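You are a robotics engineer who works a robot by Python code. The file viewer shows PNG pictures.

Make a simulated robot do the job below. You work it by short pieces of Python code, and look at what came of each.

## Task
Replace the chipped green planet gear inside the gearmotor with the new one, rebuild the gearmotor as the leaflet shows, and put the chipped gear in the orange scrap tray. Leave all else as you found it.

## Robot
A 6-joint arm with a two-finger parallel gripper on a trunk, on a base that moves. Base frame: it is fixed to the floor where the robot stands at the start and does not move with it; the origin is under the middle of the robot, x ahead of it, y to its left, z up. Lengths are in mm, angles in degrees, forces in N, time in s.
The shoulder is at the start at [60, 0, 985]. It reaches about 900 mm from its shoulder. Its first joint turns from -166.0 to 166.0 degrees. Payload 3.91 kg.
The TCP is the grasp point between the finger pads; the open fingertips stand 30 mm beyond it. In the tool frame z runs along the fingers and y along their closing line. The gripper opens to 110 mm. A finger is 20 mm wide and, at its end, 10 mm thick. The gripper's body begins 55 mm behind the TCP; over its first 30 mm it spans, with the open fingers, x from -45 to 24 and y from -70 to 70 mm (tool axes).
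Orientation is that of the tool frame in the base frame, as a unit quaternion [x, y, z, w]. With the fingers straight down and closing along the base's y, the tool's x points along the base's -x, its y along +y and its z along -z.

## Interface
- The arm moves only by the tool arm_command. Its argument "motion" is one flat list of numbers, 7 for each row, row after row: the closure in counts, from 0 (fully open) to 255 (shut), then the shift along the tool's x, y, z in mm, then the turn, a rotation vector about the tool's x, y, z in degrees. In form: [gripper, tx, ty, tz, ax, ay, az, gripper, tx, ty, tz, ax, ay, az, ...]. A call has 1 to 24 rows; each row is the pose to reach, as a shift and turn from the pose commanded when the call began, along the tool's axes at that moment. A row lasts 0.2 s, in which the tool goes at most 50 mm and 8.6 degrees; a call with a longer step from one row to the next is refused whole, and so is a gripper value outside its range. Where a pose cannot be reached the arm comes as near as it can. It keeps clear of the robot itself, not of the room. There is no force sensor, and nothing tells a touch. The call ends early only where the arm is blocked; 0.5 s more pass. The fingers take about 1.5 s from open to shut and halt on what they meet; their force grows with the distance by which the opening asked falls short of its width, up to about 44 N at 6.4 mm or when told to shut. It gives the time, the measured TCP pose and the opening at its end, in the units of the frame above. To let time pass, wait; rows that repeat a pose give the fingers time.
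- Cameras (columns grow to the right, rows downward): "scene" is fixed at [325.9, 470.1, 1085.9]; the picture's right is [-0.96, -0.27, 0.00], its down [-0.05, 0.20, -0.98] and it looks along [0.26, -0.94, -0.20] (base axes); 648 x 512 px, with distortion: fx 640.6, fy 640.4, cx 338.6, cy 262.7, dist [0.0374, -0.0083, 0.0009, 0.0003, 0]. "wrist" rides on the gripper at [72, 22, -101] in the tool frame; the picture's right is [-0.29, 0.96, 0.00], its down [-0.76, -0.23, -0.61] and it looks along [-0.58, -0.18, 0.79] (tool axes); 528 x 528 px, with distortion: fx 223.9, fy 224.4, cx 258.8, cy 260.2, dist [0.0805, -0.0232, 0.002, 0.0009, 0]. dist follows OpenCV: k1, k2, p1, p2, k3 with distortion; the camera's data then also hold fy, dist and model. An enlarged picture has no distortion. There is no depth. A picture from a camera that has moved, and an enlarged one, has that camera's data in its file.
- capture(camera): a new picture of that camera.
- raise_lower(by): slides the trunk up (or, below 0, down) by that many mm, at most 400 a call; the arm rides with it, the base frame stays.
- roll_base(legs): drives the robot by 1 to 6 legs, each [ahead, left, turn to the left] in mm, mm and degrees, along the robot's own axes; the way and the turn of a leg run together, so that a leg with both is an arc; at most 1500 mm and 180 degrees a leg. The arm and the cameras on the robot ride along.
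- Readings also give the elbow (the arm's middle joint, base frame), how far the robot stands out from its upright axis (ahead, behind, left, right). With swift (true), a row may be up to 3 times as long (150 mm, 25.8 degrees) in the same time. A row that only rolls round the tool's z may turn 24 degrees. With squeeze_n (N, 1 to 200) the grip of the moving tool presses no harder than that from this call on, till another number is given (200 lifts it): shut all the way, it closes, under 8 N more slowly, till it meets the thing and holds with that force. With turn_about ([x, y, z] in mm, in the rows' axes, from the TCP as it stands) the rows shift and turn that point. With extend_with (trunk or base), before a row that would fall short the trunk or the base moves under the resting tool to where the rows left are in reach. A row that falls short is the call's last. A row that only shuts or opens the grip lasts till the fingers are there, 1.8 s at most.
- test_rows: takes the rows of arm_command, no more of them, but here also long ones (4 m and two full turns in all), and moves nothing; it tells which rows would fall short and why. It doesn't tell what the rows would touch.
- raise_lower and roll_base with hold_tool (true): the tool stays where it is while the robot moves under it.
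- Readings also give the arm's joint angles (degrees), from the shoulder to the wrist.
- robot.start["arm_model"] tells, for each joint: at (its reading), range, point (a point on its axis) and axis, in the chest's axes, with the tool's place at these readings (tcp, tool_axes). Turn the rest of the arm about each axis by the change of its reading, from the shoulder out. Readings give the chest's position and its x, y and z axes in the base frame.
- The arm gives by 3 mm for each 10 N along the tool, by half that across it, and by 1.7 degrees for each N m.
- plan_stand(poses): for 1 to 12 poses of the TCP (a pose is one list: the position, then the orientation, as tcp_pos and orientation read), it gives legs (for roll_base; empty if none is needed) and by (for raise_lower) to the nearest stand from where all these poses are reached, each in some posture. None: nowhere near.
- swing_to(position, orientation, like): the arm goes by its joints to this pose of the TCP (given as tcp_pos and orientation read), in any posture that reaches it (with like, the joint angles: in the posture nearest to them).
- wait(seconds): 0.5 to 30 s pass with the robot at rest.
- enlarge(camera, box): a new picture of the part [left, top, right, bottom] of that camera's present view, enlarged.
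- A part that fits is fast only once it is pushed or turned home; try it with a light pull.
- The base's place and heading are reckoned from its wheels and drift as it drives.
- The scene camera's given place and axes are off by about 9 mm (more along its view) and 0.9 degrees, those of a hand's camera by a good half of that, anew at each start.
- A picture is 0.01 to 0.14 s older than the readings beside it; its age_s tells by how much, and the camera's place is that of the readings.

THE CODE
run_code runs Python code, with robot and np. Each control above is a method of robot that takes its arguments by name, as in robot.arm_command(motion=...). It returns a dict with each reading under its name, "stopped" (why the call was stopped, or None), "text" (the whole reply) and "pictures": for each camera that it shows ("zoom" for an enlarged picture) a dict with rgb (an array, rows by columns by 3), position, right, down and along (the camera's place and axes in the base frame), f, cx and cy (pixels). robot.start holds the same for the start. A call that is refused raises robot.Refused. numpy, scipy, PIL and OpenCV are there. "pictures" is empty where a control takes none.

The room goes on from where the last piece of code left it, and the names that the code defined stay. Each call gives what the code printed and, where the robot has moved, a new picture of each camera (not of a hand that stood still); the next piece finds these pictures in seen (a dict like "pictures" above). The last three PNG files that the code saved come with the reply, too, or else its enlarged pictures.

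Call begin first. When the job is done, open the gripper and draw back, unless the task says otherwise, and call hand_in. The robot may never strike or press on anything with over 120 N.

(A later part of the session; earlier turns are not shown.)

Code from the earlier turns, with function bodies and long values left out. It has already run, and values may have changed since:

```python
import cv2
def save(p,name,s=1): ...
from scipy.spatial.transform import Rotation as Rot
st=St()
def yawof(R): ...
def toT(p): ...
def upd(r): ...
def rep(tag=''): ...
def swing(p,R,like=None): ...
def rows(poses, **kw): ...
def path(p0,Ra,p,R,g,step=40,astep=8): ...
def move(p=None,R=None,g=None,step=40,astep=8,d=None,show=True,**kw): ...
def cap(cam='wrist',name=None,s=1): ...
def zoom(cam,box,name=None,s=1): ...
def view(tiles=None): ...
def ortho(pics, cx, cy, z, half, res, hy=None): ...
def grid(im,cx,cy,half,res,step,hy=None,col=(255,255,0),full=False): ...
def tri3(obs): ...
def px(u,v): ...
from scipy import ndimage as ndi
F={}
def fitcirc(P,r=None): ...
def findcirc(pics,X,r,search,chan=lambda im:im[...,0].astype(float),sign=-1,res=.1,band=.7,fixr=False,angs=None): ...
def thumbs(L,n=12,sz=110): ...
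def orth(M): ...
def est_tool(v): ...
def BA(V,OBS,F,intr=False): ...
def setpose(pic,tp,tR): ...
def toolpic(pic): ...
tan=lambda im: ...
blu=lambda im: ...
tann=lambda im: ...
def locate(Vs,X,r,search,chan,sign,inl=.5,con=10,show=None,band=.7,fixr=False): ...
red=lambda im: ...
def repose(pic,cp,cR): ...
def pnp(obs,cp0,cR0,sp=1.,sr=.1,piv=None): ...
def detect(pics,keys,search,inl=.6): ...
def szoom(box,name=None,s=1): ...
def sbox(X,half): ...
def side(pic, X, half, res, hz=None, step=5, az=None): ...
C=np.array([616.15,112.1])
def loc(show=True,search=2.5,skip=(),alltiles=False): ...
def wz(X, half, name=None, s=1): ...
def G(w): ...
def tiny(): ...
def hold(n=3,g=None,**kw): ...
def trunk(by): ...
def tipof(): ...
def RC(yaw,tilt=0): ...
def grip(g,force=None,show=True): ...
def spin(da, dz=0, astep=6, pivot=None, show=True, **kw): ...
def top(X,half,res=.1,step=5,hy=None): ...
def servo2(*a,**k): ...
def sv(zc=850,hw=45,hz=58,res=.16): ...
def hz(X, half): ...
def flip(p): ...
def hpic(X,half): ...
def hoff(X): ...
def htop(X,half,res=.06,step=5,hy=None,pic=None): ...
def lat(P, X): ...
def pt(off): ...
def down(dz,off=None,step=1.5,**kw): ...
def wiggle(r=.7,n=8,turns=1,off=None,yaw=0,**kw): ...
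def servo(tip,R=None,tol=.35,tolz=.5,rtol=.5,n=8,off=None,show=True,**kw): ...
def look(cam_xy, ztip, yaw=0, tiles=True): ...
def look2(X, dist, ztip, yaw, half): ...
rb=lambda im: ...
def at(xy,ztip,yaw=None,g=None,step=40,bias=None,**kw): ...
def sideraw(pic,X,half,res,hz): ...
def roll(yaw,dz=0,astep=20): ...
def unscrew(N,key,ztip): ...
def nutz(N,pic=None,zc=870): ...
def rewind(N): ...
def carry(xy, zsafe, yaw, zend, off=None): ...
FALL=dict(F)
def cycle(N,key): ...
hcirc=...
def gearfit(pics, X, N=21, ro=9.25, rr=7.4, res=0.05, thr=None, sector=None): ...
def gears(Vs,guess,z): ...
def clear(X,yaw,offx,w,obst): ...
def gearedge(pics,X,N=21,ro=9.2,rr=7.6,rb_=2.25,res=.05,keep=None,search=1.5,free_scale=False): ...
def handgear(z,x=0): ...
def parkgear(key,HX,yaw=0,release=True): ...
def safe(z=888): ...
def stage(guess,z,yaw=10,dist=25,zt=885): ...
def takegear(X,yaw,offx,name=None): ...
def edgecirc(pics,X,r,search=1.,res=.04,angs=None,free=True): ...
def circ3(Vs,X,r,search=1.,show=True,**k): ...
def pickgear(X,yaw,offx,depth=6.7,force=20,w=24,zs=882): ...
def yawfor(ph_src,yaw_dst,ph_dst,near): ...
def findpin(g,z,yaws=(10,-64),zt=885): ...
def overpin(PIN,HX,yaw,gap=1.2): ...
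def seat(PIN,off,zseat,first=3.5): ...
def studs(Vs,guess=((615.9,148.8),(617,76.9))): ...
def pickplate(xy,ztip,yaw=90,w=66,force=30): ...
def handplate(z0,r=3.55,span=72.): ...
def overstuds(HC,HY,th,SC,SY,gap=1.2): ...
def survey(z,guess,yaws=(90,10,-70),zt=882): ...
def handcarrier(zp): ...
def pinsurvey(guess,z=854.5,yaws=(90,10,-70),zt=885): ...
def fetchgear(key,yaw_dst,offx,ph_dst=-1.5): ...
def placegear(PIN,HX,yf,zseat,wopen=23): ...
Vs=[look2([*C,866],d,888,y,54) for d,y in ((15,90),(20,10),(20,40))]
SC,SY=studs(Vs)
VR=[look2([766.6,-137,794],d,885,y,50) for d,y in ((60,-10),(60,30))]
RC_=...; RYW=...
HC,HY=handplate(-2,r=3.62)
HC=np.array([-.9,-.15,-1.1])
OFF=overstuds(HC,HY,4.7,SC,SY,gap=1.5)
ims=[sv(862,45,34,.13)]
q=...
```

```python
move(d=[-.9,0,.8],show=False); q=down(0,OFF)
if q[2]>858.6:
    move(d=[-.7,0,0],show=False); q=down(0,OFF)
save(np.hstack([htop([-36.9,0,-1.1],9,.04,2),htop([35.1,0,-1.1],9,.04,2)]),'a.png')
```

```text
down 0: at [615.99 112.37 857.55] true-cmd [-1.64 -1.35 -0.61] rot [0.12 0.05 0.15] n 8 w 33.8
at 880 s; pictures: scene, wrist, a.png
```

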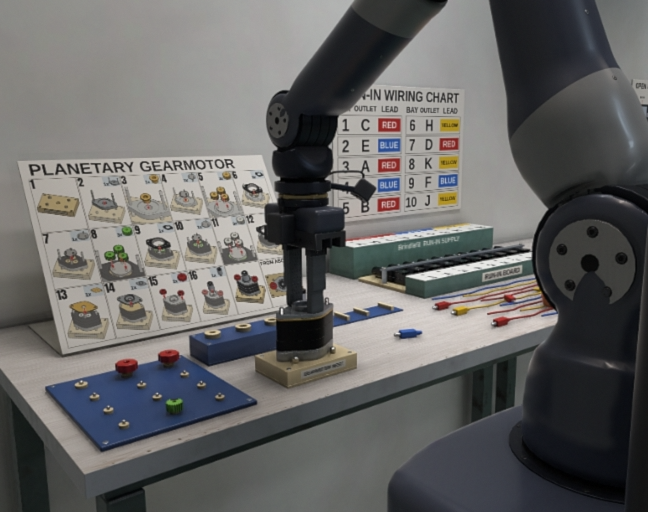

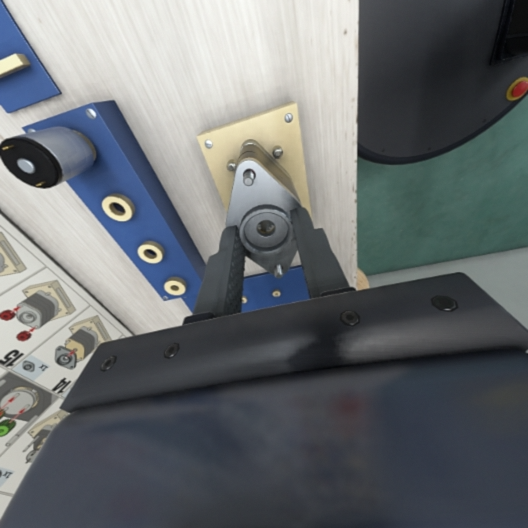

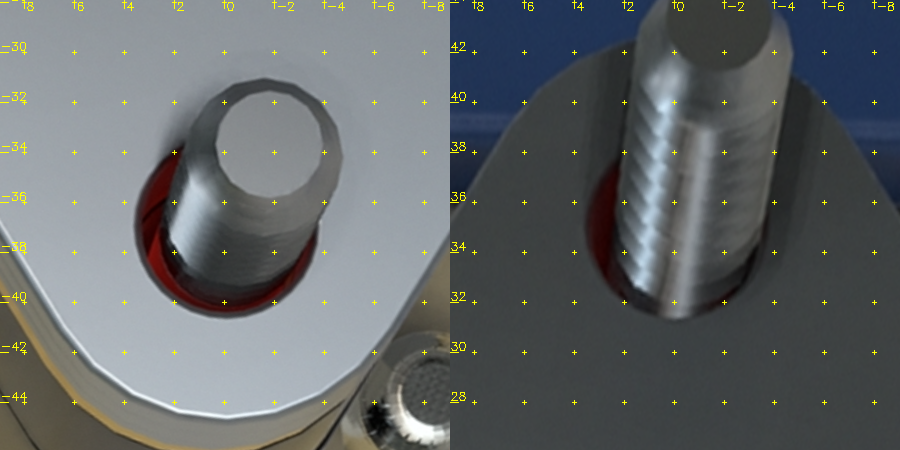

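```python
move(d=[.3,.4,0],show=False); q=down(2.2,OFF)
move(d=[0,0,.6],show=False); grip(G(68)); 
ims=[sv(835,45,45,.14)]
if q[2]<857:
    servo([SC[0],SC[1],866],90+SY,tol=.6,tolz=1,show=False)
    move(d=[0,0,-58],step=8,show=False); servo([SC[0],SC[1],808],90+SY,tol=.25,tolz=1.2,n=8)
    grip(255,8); loc(); grip(G(68)); move(d=[0,0,30],step=8,show=False); safe(890)
    ims.append(sv(835,45,45,.14))
save(np.hstack(ims),'a.png')
```

```text
down 2.2: at [616.79 113.03 857.04] true-cmd [-1.1  -1.08  1.09] rot [0.09 0.11 0.13] n 8 w 33.8
grip 67.7
at 882 s; pictures: scene, wrist, a.png
```

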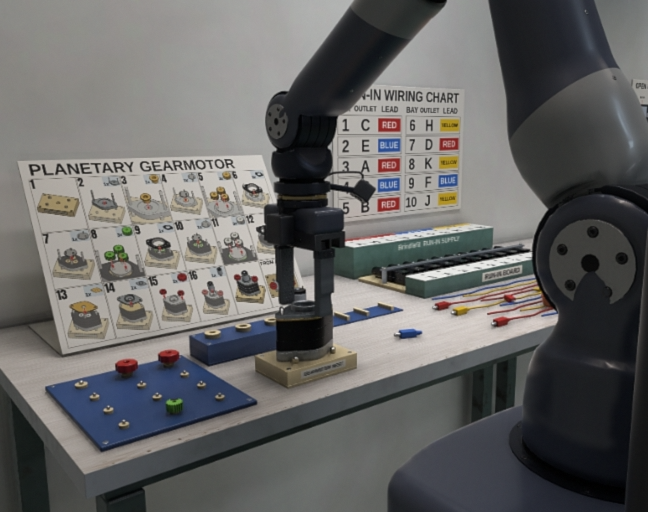

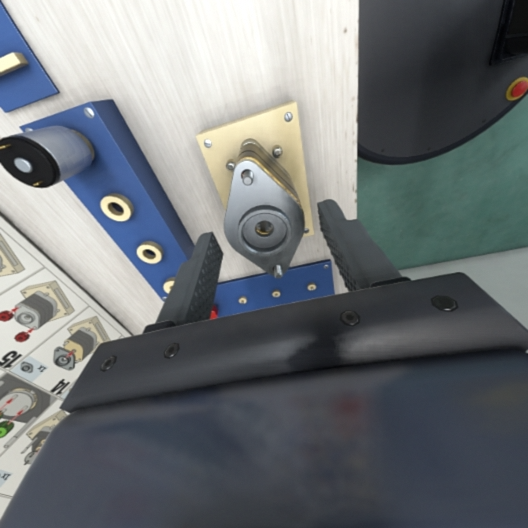

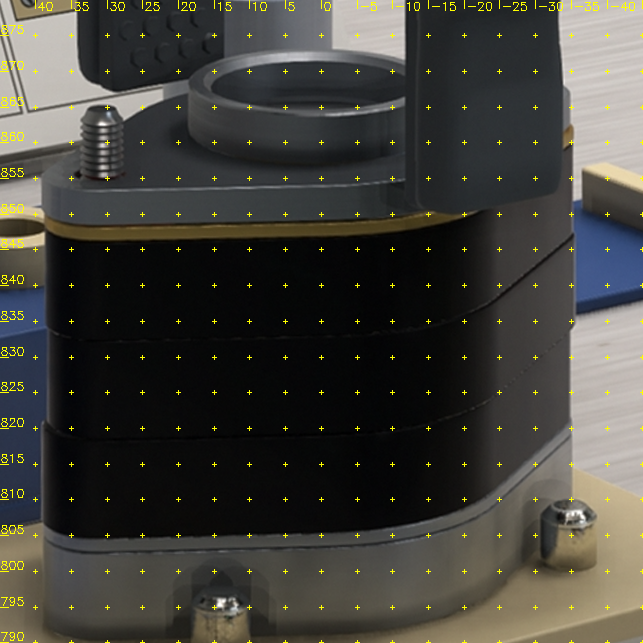

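```python
servo([SC[0],SC[1],866],90+SY,tol=.6,tolz=1,show=False)
move(d=[0,0,-57],step=8,show=False); servo([SC[0],SC[1],809],90+SY,tol=.25,tolz=1.2,n=8)
grip(255,8); loc(); grip(G(68)); move(d=[0,0,30],step=8,show=False); safe(890)
ims=[sv(835,45,45,.14)]
at(SC,890,SY,G(102)); servo([SC[0],SC[1],876],SY,tol=.6,tolz=1,show=False)
move(d=[0,0,-67],step=8,show=False); servo([SC[0],SC[1],809],SY,tol=.25,tolz=1.2,n=8)
grip(255,8); loc(); grip(G(102)); move(d=[0,0,30],step=8,show=False); safe(890)
ims.append(sv(835,45,45,.14)); save(np.hstack(ims),'a.png')
Vs=[look2([*C,866],d,888,y,54) for d,y in ((20,10),(15,90),(20,40))]
SC,SY=studs(Vs); circ3(Vs,[*SC,861],6.45)
```

```text
servo NOT ok it 8 at [616.77 112.1  810.15] err [ 0.29 -0.83  1.15] rot [0.1  0.09 0.03] n 5 sd [0.03 0.03 0.1 ] true-cmd [-1.31 -1.71  0.16] w 67.7
grip 53.8
loc tip [616.46 112.66 810.16] yaw 91.02 | true-cmd [-1.49 -1.08  0.16] rot [-0.04  0.34  0.12] n 5 maxerr 0.11 sd [0.03 0.03 0.1 ] w 53.8
grip 68.1
servo ok it 4 at [616.31 113.04 808.6 ] err [-0.17  0.11 -0.4 ] rot [ 0.1  -0.04 -0.07] n 6 sd [0.04 0.04 0.08] true-cmd [-0.81 -0.88 -0.94] w 101.9
grip 87.5
loc tip [616.18 112.47 808.7 ] yaw 0.92 | true-cmd [-0.85 -1.42 -0.83] rot [ 0.03  0.14 -0.07] n 6 maxerr 0.06 sd [0.04 0.04 0.08] w 87.5
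grip 101.6
stud [615.68 148.29 615.75 148.22 615.72 148.24]
stud [616.92  76.43 616.95  76.35 616.94  76.41]
studs centre [616.33 112.32] yaw 0.98 span 71.84
[616.46 112.4  860.98] [0.01, 0.04, 0.02] r [6.43 6.44 6.42] score [0.41 0.42 0.42]
at 912 s; pictures: scene, wrist, a.png
```

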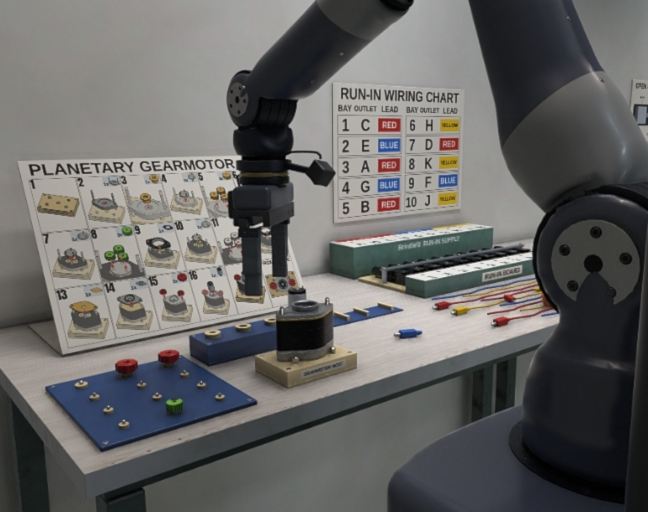

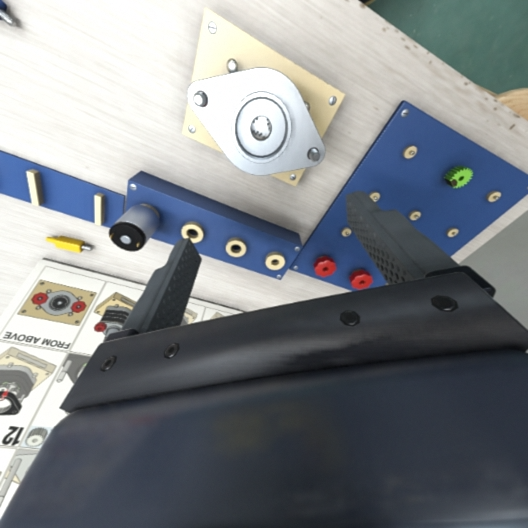

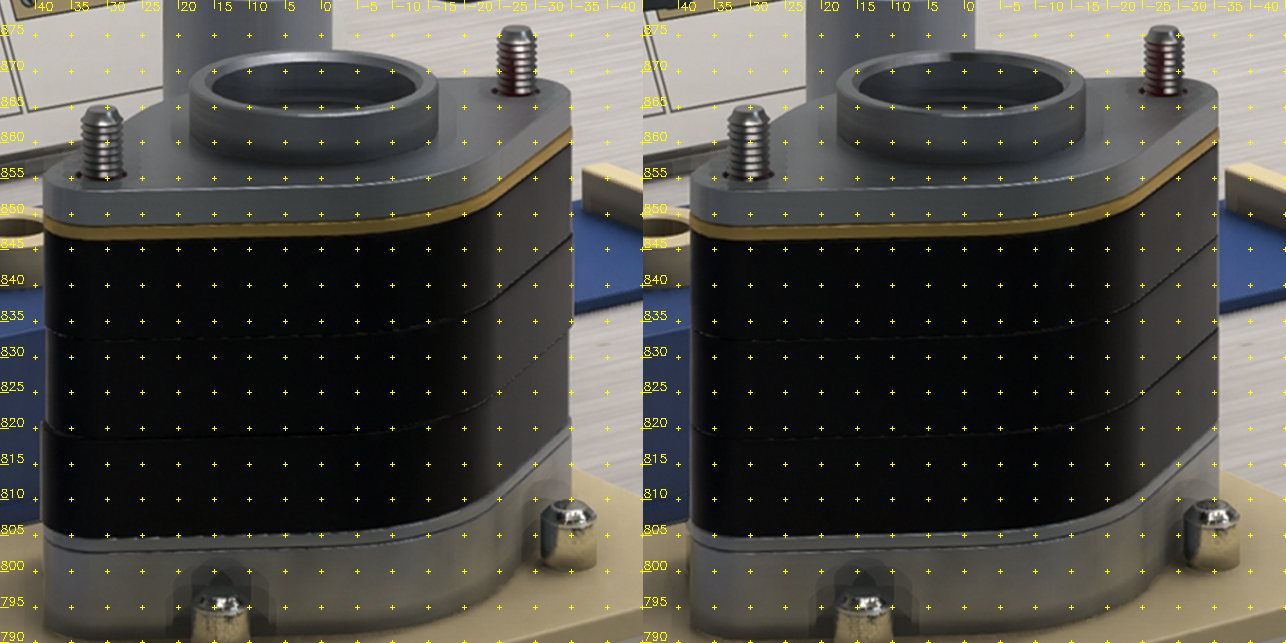

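```python
SA=np.array([615.72,148.25]); SB=np.array([616.94,76.4])
def fetchnut(key):
    P=FALL[key]['X']+[0,0,15.25]
    safe(888); at(P[:2]+[20,10],888,10); v=look2(P,30,835,10,20)
    X,r_,sc=edgecirc(v['T'],P,4.15,1.5); print('parked nut',X,r_,v['n']); a=grid(ortho(v['T'],X[0],X[1],X[2]-1.5,16,.08),X[0],X[1],16,.08,5)
    at(X,835,0,G(35)); at(X,815,0,step=15); servo([X[0],X[1],808],0,tol=.6,tolz=1,show=False)
    move(d=[0,0,-10],step=4,show=False); servo([X[0],X[1],797.7],0,tol=.25,tolz=.4,n=10)
    grip(255,40); loc(); zt=X[2]-st.tip[2]
    down(-10,step=2.5); F[key]=FALL[key]
    hp_=hpic([0,0,zt],17); H,r_,sc=edgecirc(hp_,np.array([0,0,zt]),4.15,1.5); print('nut in hand',H,r_)
    return H,np.hstack([a,htop([0,0,zt-1.5],16,.08,pic=hp_),cv2.resize(st.vis,(400,400))])
H,im=fetchnut('p30'); save(im,'a.png')
OFF=hoff([H[0],H[1],H[2]-15.25])
carry(SA,900,135,887,OFF)
servo([*SA,872],135,off=OFF,tol=.25,tolz=.6,n=10)
ims=[nutz(SA,zc=872)[1]]
q=down(3.5,OFF,step=3.5); q=down(2,OFF); ims.append(nutz(SA,zc=872)[1]); q=down(2,OFF); ims.append(nutz(SA,zc=872)[1])
save(np.hstack(ims),'b.png')
```

```text
parked nut [729.37 251.35 804.09] 4.15115213664293 10
servo NOT ok it 10 at [729.25 251.06 797.49] err [-0.12 -0.29 -0.21] rot [-0.14  0.15  0.1 ] n 12 sd [0.01 0.01 0.01] true-cmd [-1.21 -1.19 -0.36] w 35.6
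grip 24.7
loc tip [729.49 251.21 797.72] yaw 0.10 | true-cmd [-0.95 -1.04 -0.13] rot [-0.14  0.19  0.1 ] n 11 maxerr 0.11 sd [0.01 0.01 0.01] w 24.7
down -10: at [729.44 251.45 806.55] true-cmd [-1.01 -0.77 -1.29] rot [-0.19  0.18  0.1 ] n 11 w 24.7
nut in hand [-0.17 -0.04  6.37] 4.16953051380536
servo ok it 1 at [615.92 148.36 871.61] err [ 0.2   0.11 -0.39] rot [ 0.04 -0.03 -0.1 ] n 18 sd [0.05 0.03 0.05] true-cmd [-2.66 -0.65 -0.88] w 24.7
down 3.5: at [616.43 147.74 868.28] true-cmd [-2.15 -1.31 -0.71] rot [ 0.09 -0.01 -0.1 ] n 18 w 24.7
down 2: at [616.91 147.82 866.61] true-cmd [-1.67 -1.28 -0.37] rot [ 0.17 -0.02 -0.11] n 17 w 24.7
down 2: at [617.21 147.71 865.45] true-cmd [-1.38 -1.38  0.47] rot [ 0.15 -0.03 -0.1 ] n 17 w 24.7
at 936 s; pictures: scene, wrist, a.png, b.png
```

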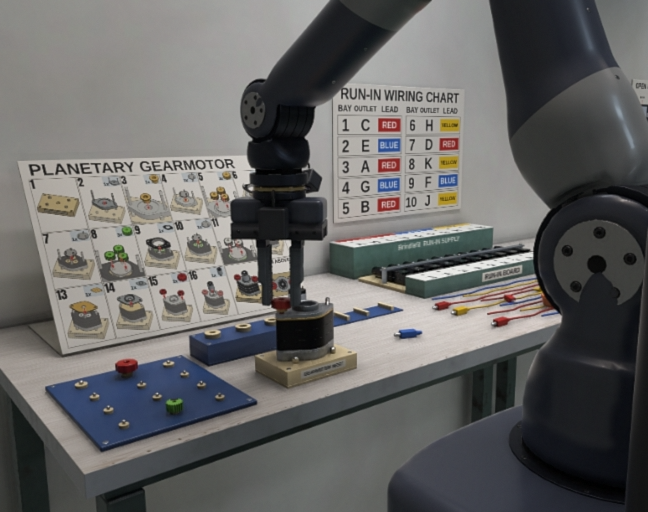

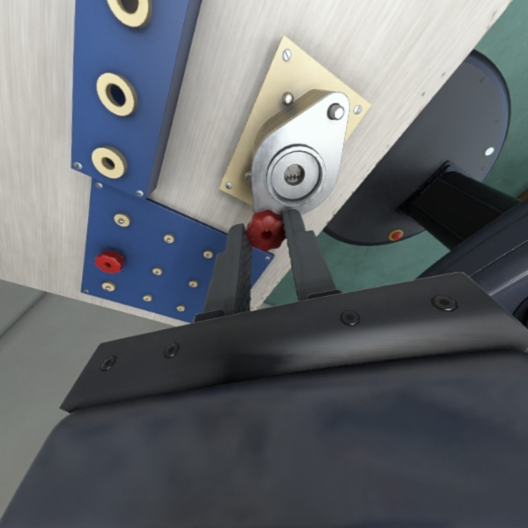

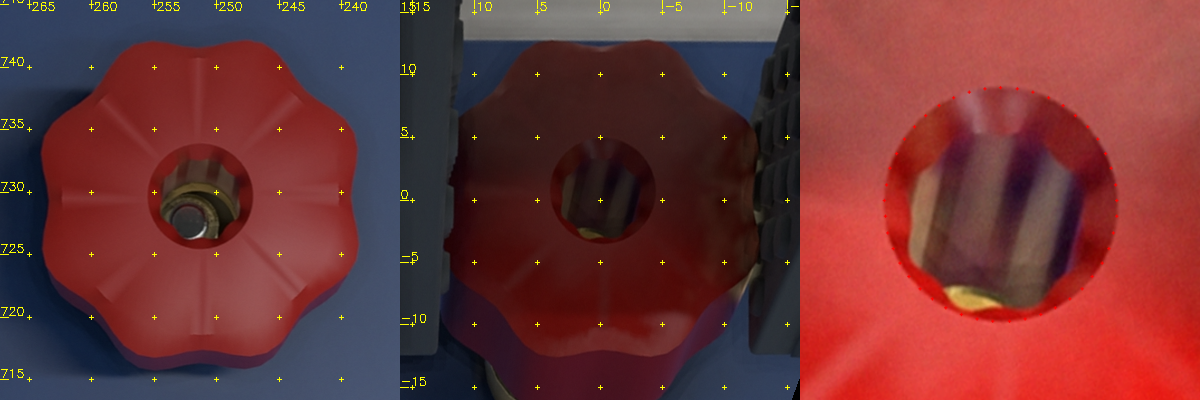

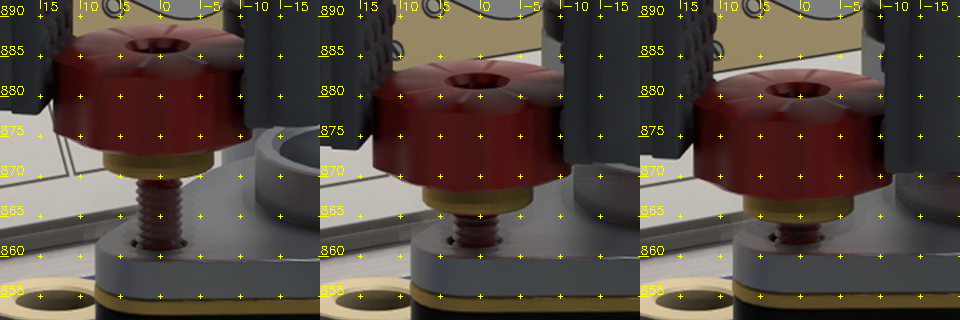

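```python
move(d=[-1.2,.35,-.6],show=False); q=down(0,OFF)
def lag(): return Rot.from_matrix(st.tR@st.R.T).as_rotvec(degrees=True)[2]
for y in (45,-45,-135):
    roll(y,-.3,10); down(0,OFF)
save(np.hstack([nutz(SA,zc=872)[1]]),'b.png')
```

```text
down 0: at [616.74 147.99 865.13] true-cmd [-0.79 -1.39  0.75] rot [ 0.06 -0.24 -0.12] n 17 w 24.7
down 0: at [615.73 147.71 864.79] true-cmd [-1.41 -1.51  0.71] rot [-0.09 -0.03 -0.11] n 16 w 24.7
down 0: at [615.69 147.8  864.62] true-cmd [-1.22 -1.67  0.84] rot [-0.07  0.22 -0.1 ] n 14 w 24.7
down 0: at [615.79 147.79 864.28] true-cmd [-1.39 -1.79  0.79] rot [ 0.    0.19 -0.04] n 11 w 24.7
at 944 s; pictures: scene, wrist, b.png
```

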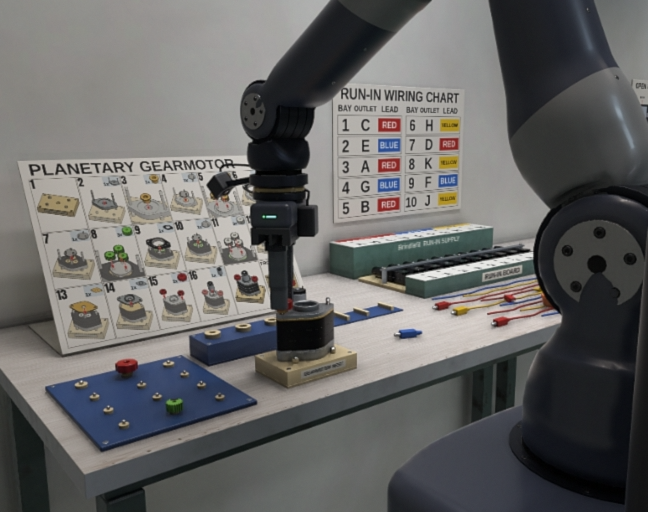

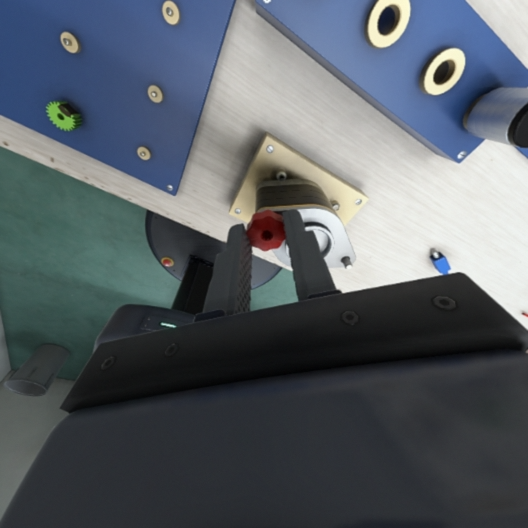

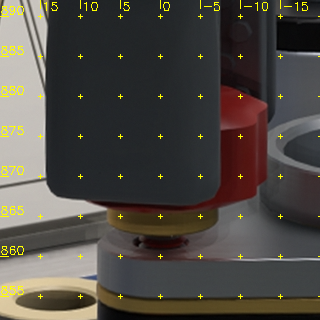

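```python
def back(N):
    grip(G(34),show=False); roll(135); zz,im=nutz(N); print('  nut body bottom',zz,'-> left %.2f'%(zz-862.2)); return zz-862.2,im
def stroke(N,left,upto=-135,force=40,chunks=3,maxlag=.75):
    servo([*N,869.8+max(left,0)*.9],135,tol=.45,tolz=.45,show=False); grip(255,force,show=False); loc(False); z0=st.tip[2]; w0=st.w
    move(d=[0,0,-.4+(st.tp-st.p)[2]],show=False); out=[]
    for y in np.linspace(135,upto,chunks+1)[1:]:
        dy=yawof(st.R)-y; roll(y,-dy/360,min(10,max(dy/3,2))); loc(False); out.append((round(y),round(st.tip[2]-z0,2),round(lag(),2),st.w))
        if lag()>maxlag or st.w>w0+.6: break
    print('stroke z0 %.2f w0 %.1f'%(z0,w0),[tuple(float(a) for a in o) for o in out],'xy',st.tip[:2])
    return lag()>maxlag or st.w>w0+.6
NA=np.array([615.8,148.0]); ims=[]
left,im=back(NA); ims.append(im)
for i in range(3):
    if left<.95: break
    if stroke(NA,left): print('stiff'); break
    NA=(NA+st.tip[:2])/2; left,im=back(NA); ims.append(im)
save(np.hstack(ims),'a.png')
```

```text
nut body bottom 865.33 -> left 3.13
stroke z0 871.64 w0 24.8 [(45.0, -0.35, 0.03, 24.8), (-45.0, -0.51, 0.06, 24.8), (-135.0, -0.82, 0.03, 24.8)] xy [615.93 148.09]
  nut body bottom 864.58 -> left 2.38
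stroke z0 872.95 w0 24.4 [(45.0, -0.11, -0.06, 24.4), (-45.0, -0.42, -0.18, 24.4), (-135.0, -0.81, -0.12, 24.4)] xy [615.22 148.43]
  nut body bottom 863.83 -> left 1.63
stroke z0 871.58 w0 24.6 [(45.0, -0.32, -0.05, 24.6), (-45.0, -0.52, 0.01, 24.6), (-135.0, -0.82, -0.14, 24.6)] xy [616.04 148.64]
  nut body bottom 863.12 -> left 0.92
at 987 s; pictures: scene, wrist, a.png
```

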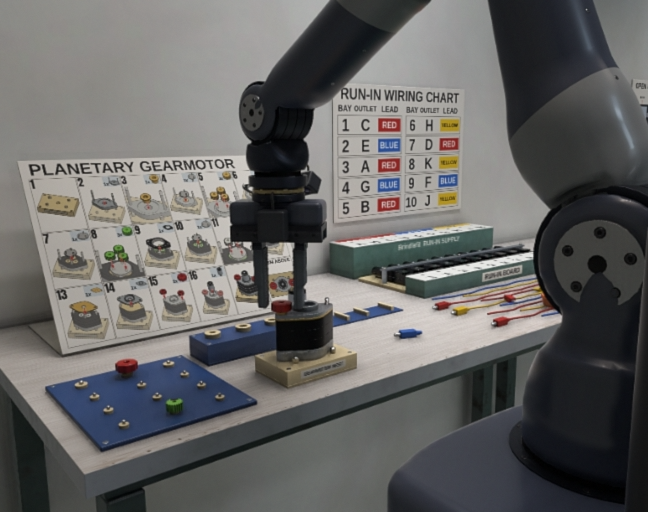

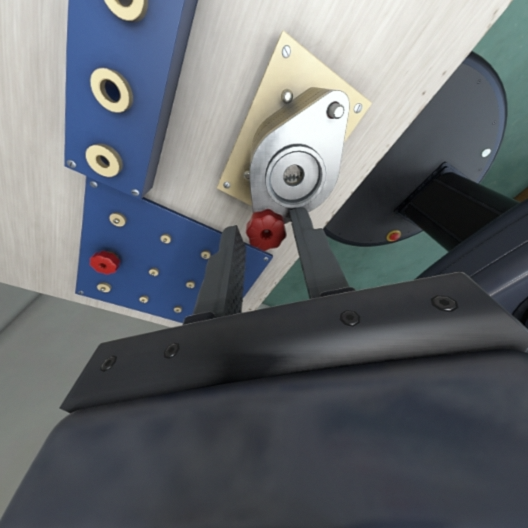

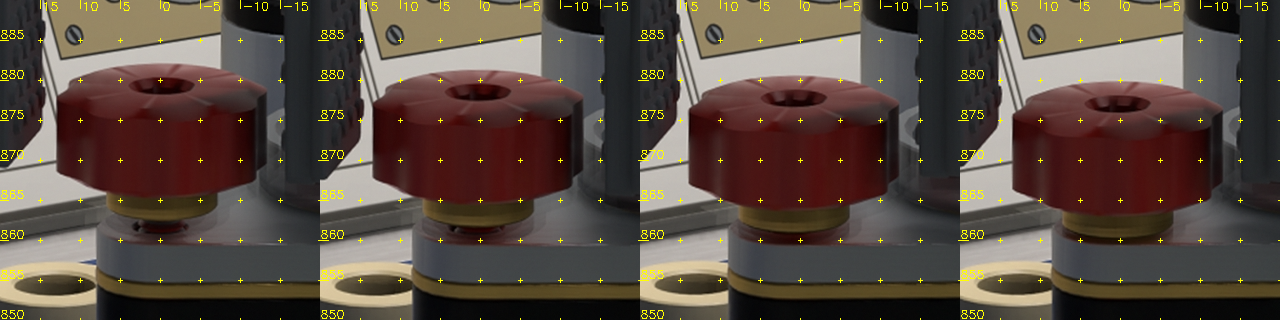

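```python
move(d=[0,0,25],step=8,show=False); safe(895)
Vs=[look2([*SB,870],d,892,y,14) for d,y in ((20,90),(20,30))]
fs=[edgecirc(v['T'],np.array([*SB,870.8]),2.0,2,free=False)[0][:2] for v in Vs]; print(fs); SB=np.mean(fs,0)
at(st.tip[:2],895,10)
H,im=fetchnut('p31'); save(im,'a.png')
OFF=hoff([H[0],H[1],H[2]-15.25])
carry(SB,902,135,887,OFF)
servo([*SB,872],135,off=OFF,tol=.25,tolz=.6,n=10)
ims=[nutz(SB,zc=872)[1]]
q=down(3.5,OFF,step=3.5); q=down(2,OFF); ims.append(nutz(SB,zc=872)[1]); q=down(max(q[2]-865.2+.4,.8),OFF); ims.append(nutz(SB,zc=872)[1])
save(np.hstack(ims),'b.png')
```

```text
[array([617.14,  76.69]), array([617.22,  76.69])]
parked nut [729.49 306.63 804.12] 4.15241848979888 10
servo NOT ok it 10 at [729.65 307.42 797.94] err [0.16 0.8  0.24] rot [-0.15  0.2  -0.06] n 13 sd [0.01 0.01 0.02] true-cmd [-0.9  -0.2   0.61] w 34.3
grip 24.8
loc tip [729.92 307.15 798.03] yaw -0.06 | true-cmd [-0.59 -0.44  0.71] rot [-0.21  0.28 -0.06] n 13 maxerr 0.07 sd [0.01 0.01 0.02] w 24.8
down -10: at [730.24 307.39 807.83] true-cmd [-0.28 -0.21  0.51] rot [-0.19  0.24 -0.06] n 13 w 24.9
nut in hand [-0.52 -0.09  6.09] 4.1668596641228275
servo NOT ok it 10 at [617.38  76.62 872.73] err [ 0.2  -0.07  0.73] rot [-0.29  0.   -0.08] n 17 sd [0.05 0.03 0.07] true-cmd [-1.61 -1.48  0.94] w 24.9
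down 3.5: at [617.48  76.24 869.05] true-cmd [-1.53 -1.86  0.75] rot [-0.29 -0.02 -0.07] n 17 w 24.9
down 2: at [617.21  76.38 867.36] true-cmd [-1.78 -1.72  1.06] rot [-0.29  0.01 -0.06] n 17 w 24.9
down 2.556834955002182: at [617.38  76.29 865.13] true-cmd [-1.68 -1.94  1.4 ] rot [-0.1  -0.1  -0.06] n 18 w 24.9
at 1020 s; pictures: scene, wrist, a.png, b.png
```

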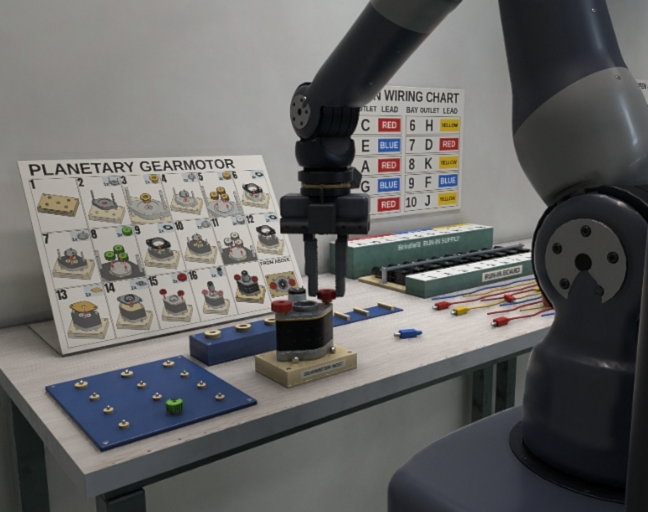

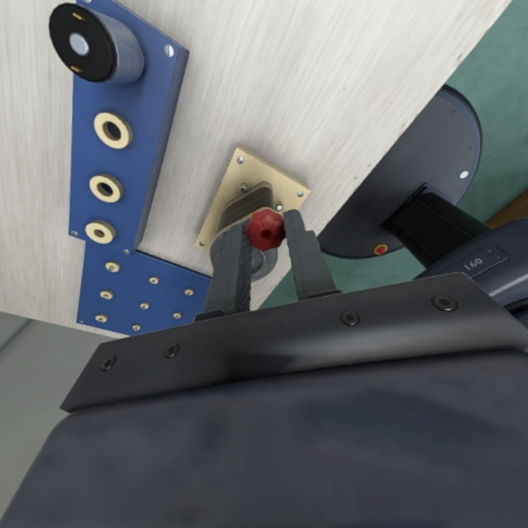

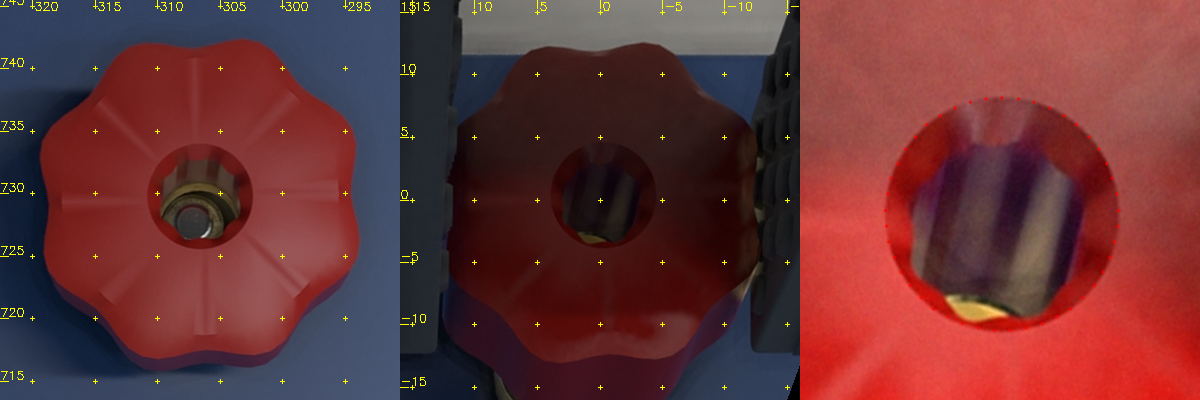

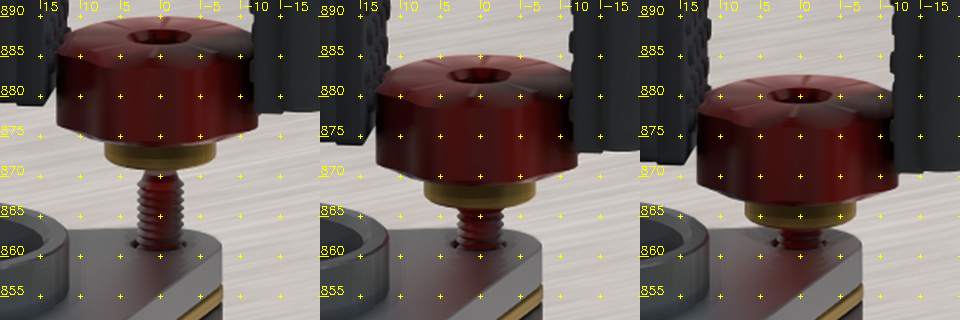

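```python
move(d=[-.4,0,0],show=False)
for y in (45,-45,-135):
    roll(y,-.25,10); down(0,OFF)
NB=(SB+pt(OFF)[:2])/2; ims=[]
left,im=back(NB); ims.append(im)
for i in range(3):
    if left<.95: break
    if stroke(NB,left): print('stiff'); break
    NB=(NB+st.tip[:2])/2; left,im=back(NB); ims.append(im)
save(np.hstack(ims),'a.png')
```

```text
down 0: at [616.47  76.63 864.7 ] true-cmd [-1.29 -1.41  1.21] rot [-0.2   0.14 -0.13] n 9 w 24.9
down 0: at [616.16  77.06 864.61] true-cmd [-1.4  -1.75  1.37] rot [-0.15  0.26 -0.02] n 8 w 24.9
down 0: at [616.92  76.81 864.23] true-cmd [-1.46 -2.22  1.24] rot [-0.01  0.13 -0.11] n 6 w 24.9
  nut body bottom 865.23 -> left 3.03
stroke z0 873.02 w0 24.9 [(45.0, -0.13, -0.18, 24.9), (-45.0, -0.0, 0.11, 24.9), (-135.0, -0.39, -0.07, 24.9)] xy [617.03  76.05]
  nut body bottom 864.52 -> left 2.32
stroke z0 871.24 w0 24.5 [(45.0, -0.36, -0.21, 24.5), (-45.0, -0.46, -0.17, 24.5), (-135.0, -0.62, 0.2, 24.5)] xy [617.53  76.54]
  nut body bottom 863.73 -> left 1.53
stroke z0 871.43 w0 24.7 [(45.0, -0.15, 0.19, 24.7), (-45.0, -0.25, 0.12, 24.7), (-135.0, -0.32, -0.02, 24.7)] xy [616.42  76.57]
  nut body bottom 863.08 -> left 0.88
at 1079 s; pictures: scene, wrist, a.png
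```

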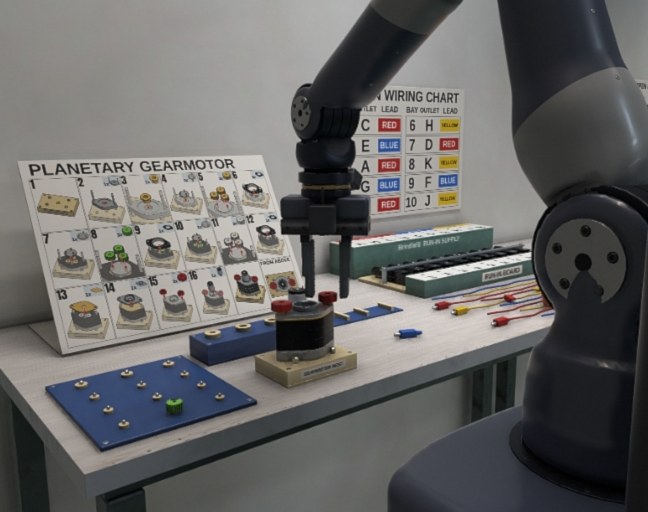

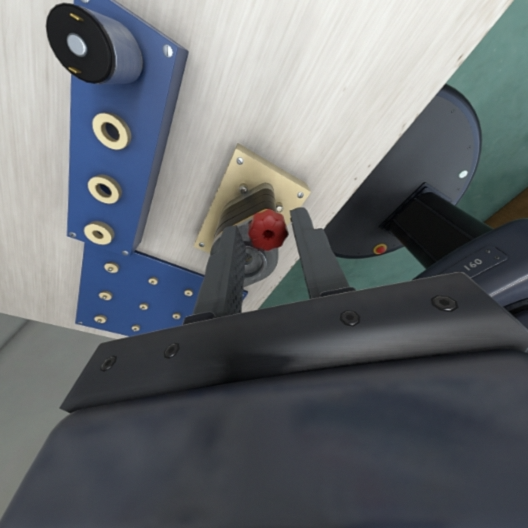

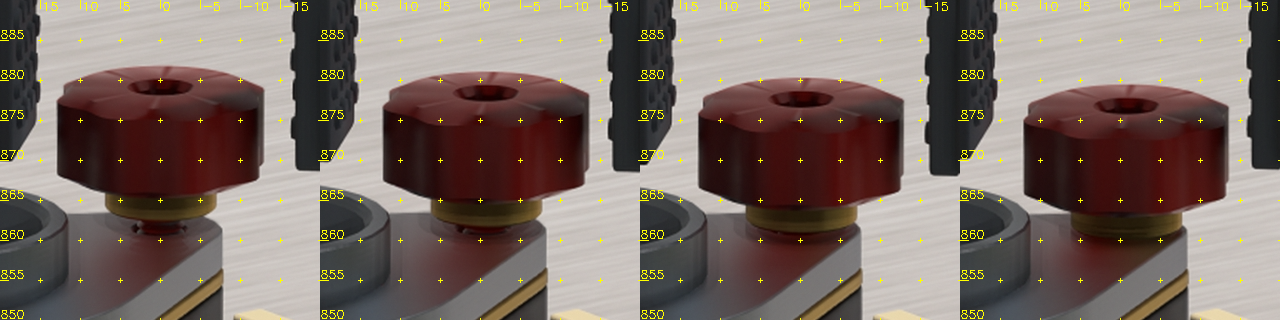

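```python
def tighten(N,left,force=200,step=8,maxlag=.8,span=200):
    servo([*N,869.9+max(left,0)*.9],135,tol=.35,tolz=.4,n=10,show=False); grip(255,force,show=False); loc(False); z0=st.tip[2]; w0=st.w; l0=lag()
    move(d=[0,0,-.2+(st.tp-st.p)[2]],show=False); y=135; out=[]
    while y>135-span:
        y-=step; roll(y,-step/360,step/2); loc(False); out.append((135-y,round(st.tip[2]-z0,2),round(lag(),2),st.w))
        if lag()>maxlag or st.w>w0+.4: break
    print('tighten z0 %.2f w0 %.1f l0 %.2f'%(z0,w0,l0),[tuple(float(a) for a in o) for o in out],'xy',st.tip[:2])
    return lag()>maxlag or st.w>w0+.4
stiff=stroke(NB,left,upto=-90,chunks=5)
ims=[]
if not stiff:
    NB=(NB+st.tip[:2])/2; left,im=back(NB); ims.append(im)
    stiff=tighten(NB,left)
print(stiff); ims.append(nutz(NB)[1]); ims.append(htop([0,0,5],16,.1)); save(np.hstack(ims),'a.png')
```

```text
stroke z0 870.64 w0 25.0 [(90.0, -0.18, -0.19, 25.0), (45.0, -0.24, 0.14, 25.0), (0.0, -0.61, 0.09, 25.0), (-45.0, -0.78, 0.08, 25.0), (-90.0, -0.87, -0.17, 25.0)] xy [617.15  76.17]
  nut body bottom 862.52 -> left 0.32
tighten z0 869.86 w0 24.6 l0 0.09 [(8.0, 0.26, 0.25, 24.6), (16.0, 0.08, 0.23, 24.6), (24.0, 0.45, 0.01, 24.6), (32.0, 0.11, 0.21, 24.6), (40.0, 0.12, 0.35, 24.6), (48.0, 0.11, 0.04, 24.6), (56.0, 0.09, 0.52, 24.6), (64.0, 0.13, 0.14, 24.6), (72.0, 0.1, 0.1, 24.6), (80.0, -0.15, 0.2, 24.6), (88.0, -0.01, 0.16, 24.6), (96.0, -0.1, 0.32, 24.6), (104.0, 0.15, 0.37, 24.6), (112.0, 0.06, 0.36, 24.6), (120.0, 0.02, 0.33, 24.6), (128.0, 0.54, 0.33, 24.6), (136.0, 0.51, 0.75, 24.6), (144.0, 0.45, 0.62, 24.6), (152.0, 0.41, 0.28, 24.6), (160.0, 0.35, 0.98, 24.6)] xy [616.17  76.88]
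True
at 1118 s; pictures: scene, wrist, a.png
```

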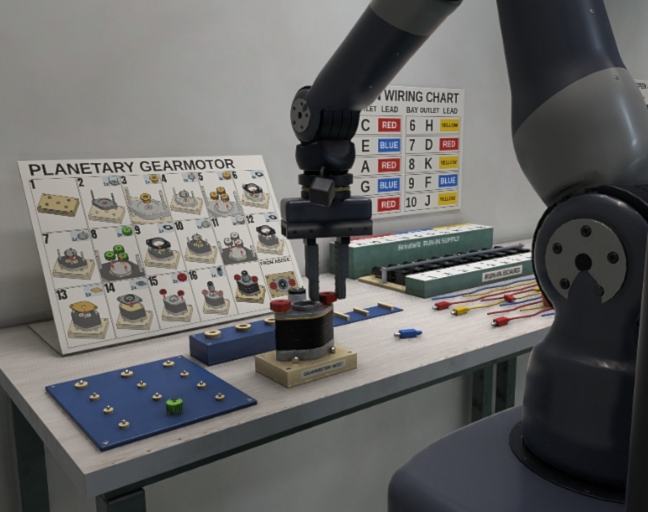

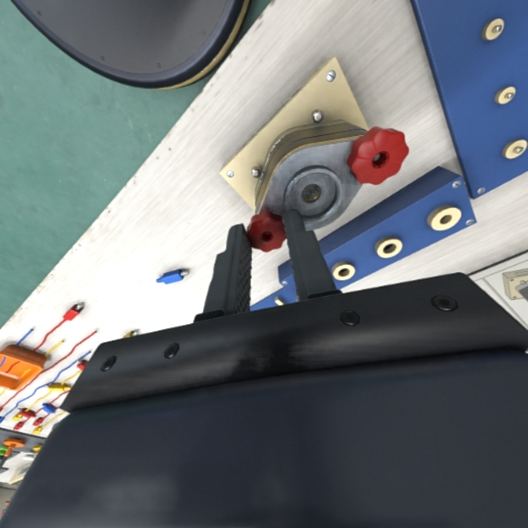

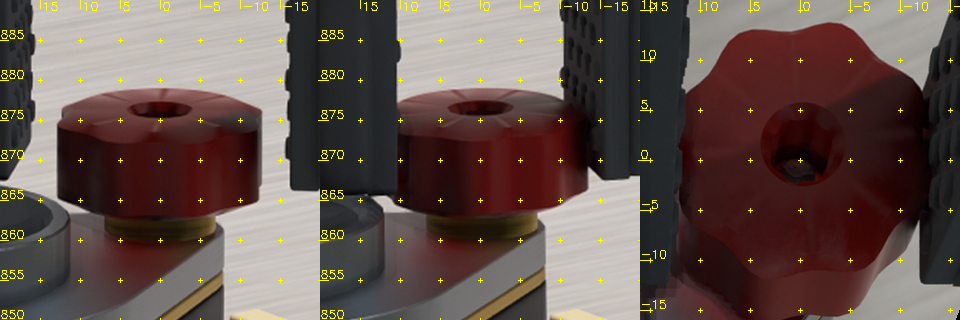

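```python
grip(G(34)); move(d=[0,0,20],step=8,show=False); safe(900)
def lobes(pics,X):
    im=ortho(pics,X[0],X[1],X[2]-1.4,16,.05).astype(float); m=ndi.gaussian_filter(im[...,0]/(im.sum(2)+10),1)
    th=np.radians(np.arange(0,360,1.)); rs=np.arange(10.5,14.5,.03)
    pr=ndi.map_coordinates(m,[(16-np.outer(np.cos(th),rs))/.05-.5,(16-np.outer(np.sin(th),rs))/.05-.5],order=1)
    r=rs[np.argmin(np.gradient(pr,axis=1),1)]; d=X[:2]-pics[0]['position'][:2]; k=np.cos(th-np.arctan2(d[1],d[0]))>0
    A=np.stack([np.ones(360),np.cos(th),np.sin(th),np.cos(8*th),np.sin(8*th)],1); c=np.linalg.lstsq(A[k],r[k],rcond=None)[0]
    return (np.degrees(np.arctan2(c[4],c[3]))/8-22.5+22.5)%45-22.5 if False else ((np.degrees(np.arctan2(c[4],c[3]))/8+22.5)+22.5)%45-22.5
def nuts():
    Vs=[look2([*C,872],d,912,y,56) for d,y in ((45,0),(55,60),(55,-60))]; out=[]
    for N in (NA,NB):
        X,r_,L=locate(Vs,[*N,876.2],4.15,1.8,rb,1,inl=.3,con=3)
        fs=[edgecirc(v['T'],np.array([*N,876.2]),4.15,2,free=False)[0] for v in Vs]; X2,e=tri3([(v['T'][0]['position'],f) for v,f in zip(Vs,fs)])
        print('  edge fit',X2,e,'valley angle',np.array([lobes(v['T'],X2 if max(e)<.2 else X) for v in Vs])); out.append(X2 if max(e)<.2 else X)
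    circ3(Vs,[*C,861],6.45,1.8); st.Vs=Vs; return out
N_=nuts()
save(grid(ortho(st.Vs[0]['T'],*C,874.7,20,.1,54),*C,20,.1,5,54),'a.png')
X=np.array([*C,866]); save(side(szoom(sbox(X,38)),X,47,.07,18,2),'b.png')
```

```text
grip 33.7
[616.79 148.25 875.79] r 4.18 [0.24, 0.27, 0.2]
  edge fit [616.82 148.28 875.76] [0.25, 0.26, 0.2] valley angle [-0.84 -1.24 -2.09]
[616.01  76.25 876.06] r 4.16 [0.01, 0.06, 0.05]
  edge fit [616.02  76.27 876.  ] [0.01, 0.04, 0.03] valley angle [-18.23 -18.08 -18.08]
[616.72 111.74 861.19] [0.07, 0.1, 0.04] r [6.34 6.4  6.4 ] score [0.35 0.37 0.39]
at 1127 s; pictures: scene, wrist, a.png, b.png
```

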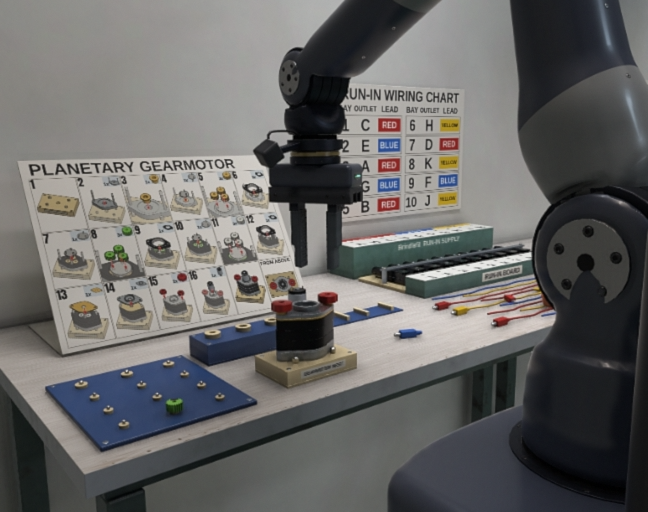

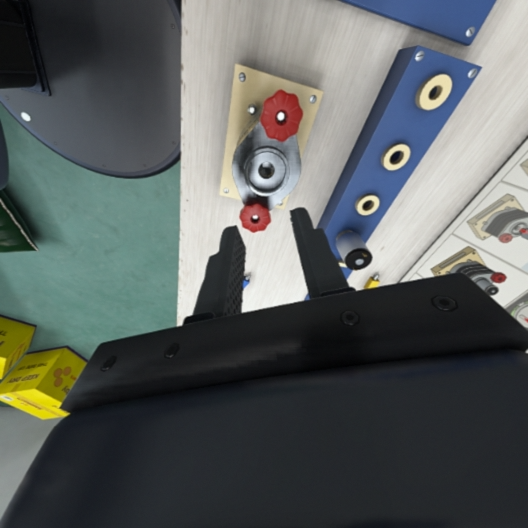

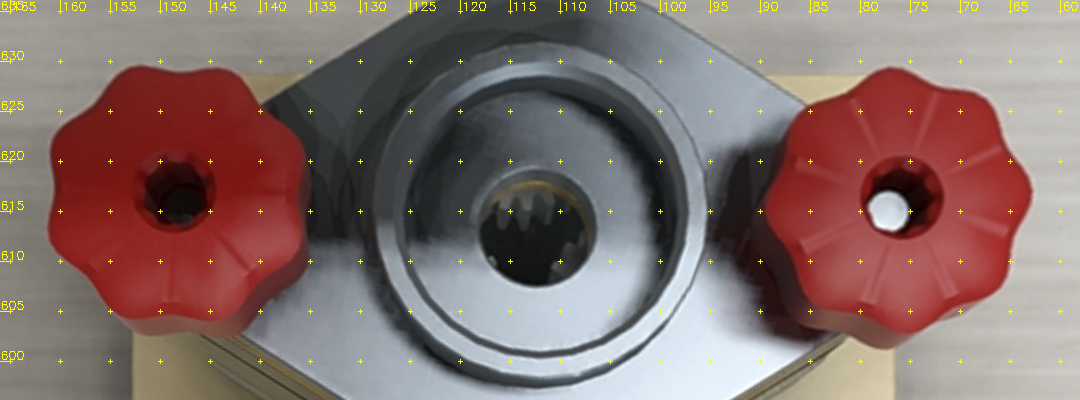

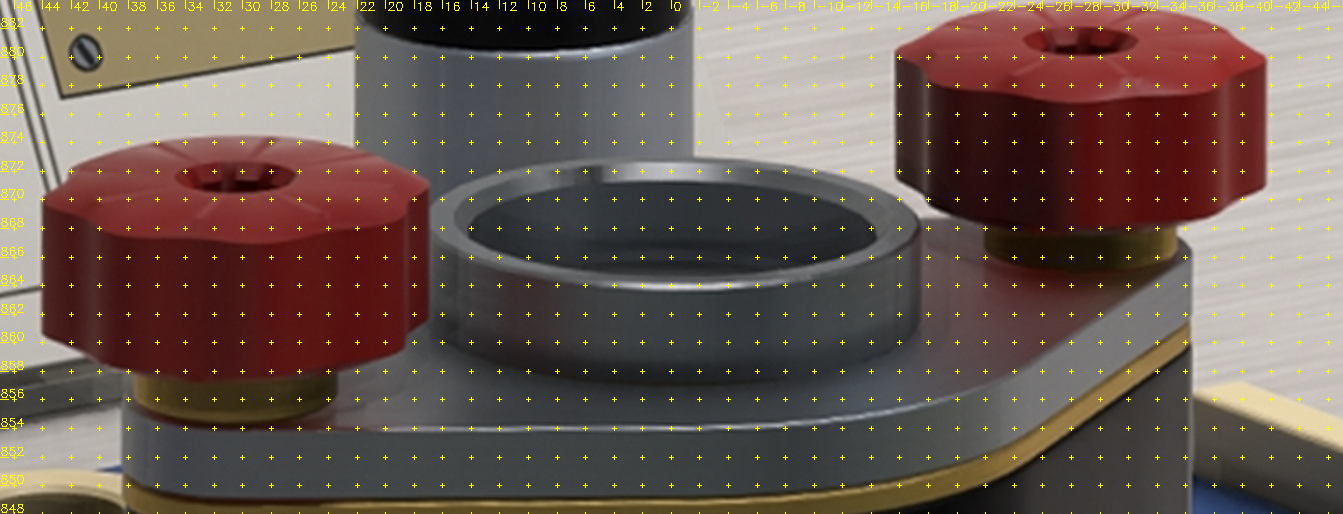

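```python
X=np.array([*C,838]); a=side(szoom(sbox(X,46)),X,47,.09,44,5)
save(a,'a.png')
v=look2([*C,861],8,900,10,50); v2=look2([*C,861],8,900,90,50)
for w in (v,v2): print(edgecirc(w['T'],np.array([*C,860.95]),6.45,1.8)[:2], [edgecirc(w['T'],np.array([*N,z]),4.15,2,free=False)[0] for N,z in ((NA,877.0),(NB,876.05))])
save(grid(ortho(v['T'],*C,861,32,.09,52),*C,32,.09,5,52),'b.png')
```

```text
(array([616.64, 111.77, 860.95]), np.float64(6.419049091242496)) [array([616.38, 148.34, 877.  ]), array([615.95,  76.27, 876.05])]
(array([616.62, 111.75, 860.95]), np.float64(6.415218731608299)) [array([616.4 , 148.37, 877.  ]), array([615.96,  76.22, 876.05])]
at 1132 s; pictures: scene, wrist, a.png, b.png
```

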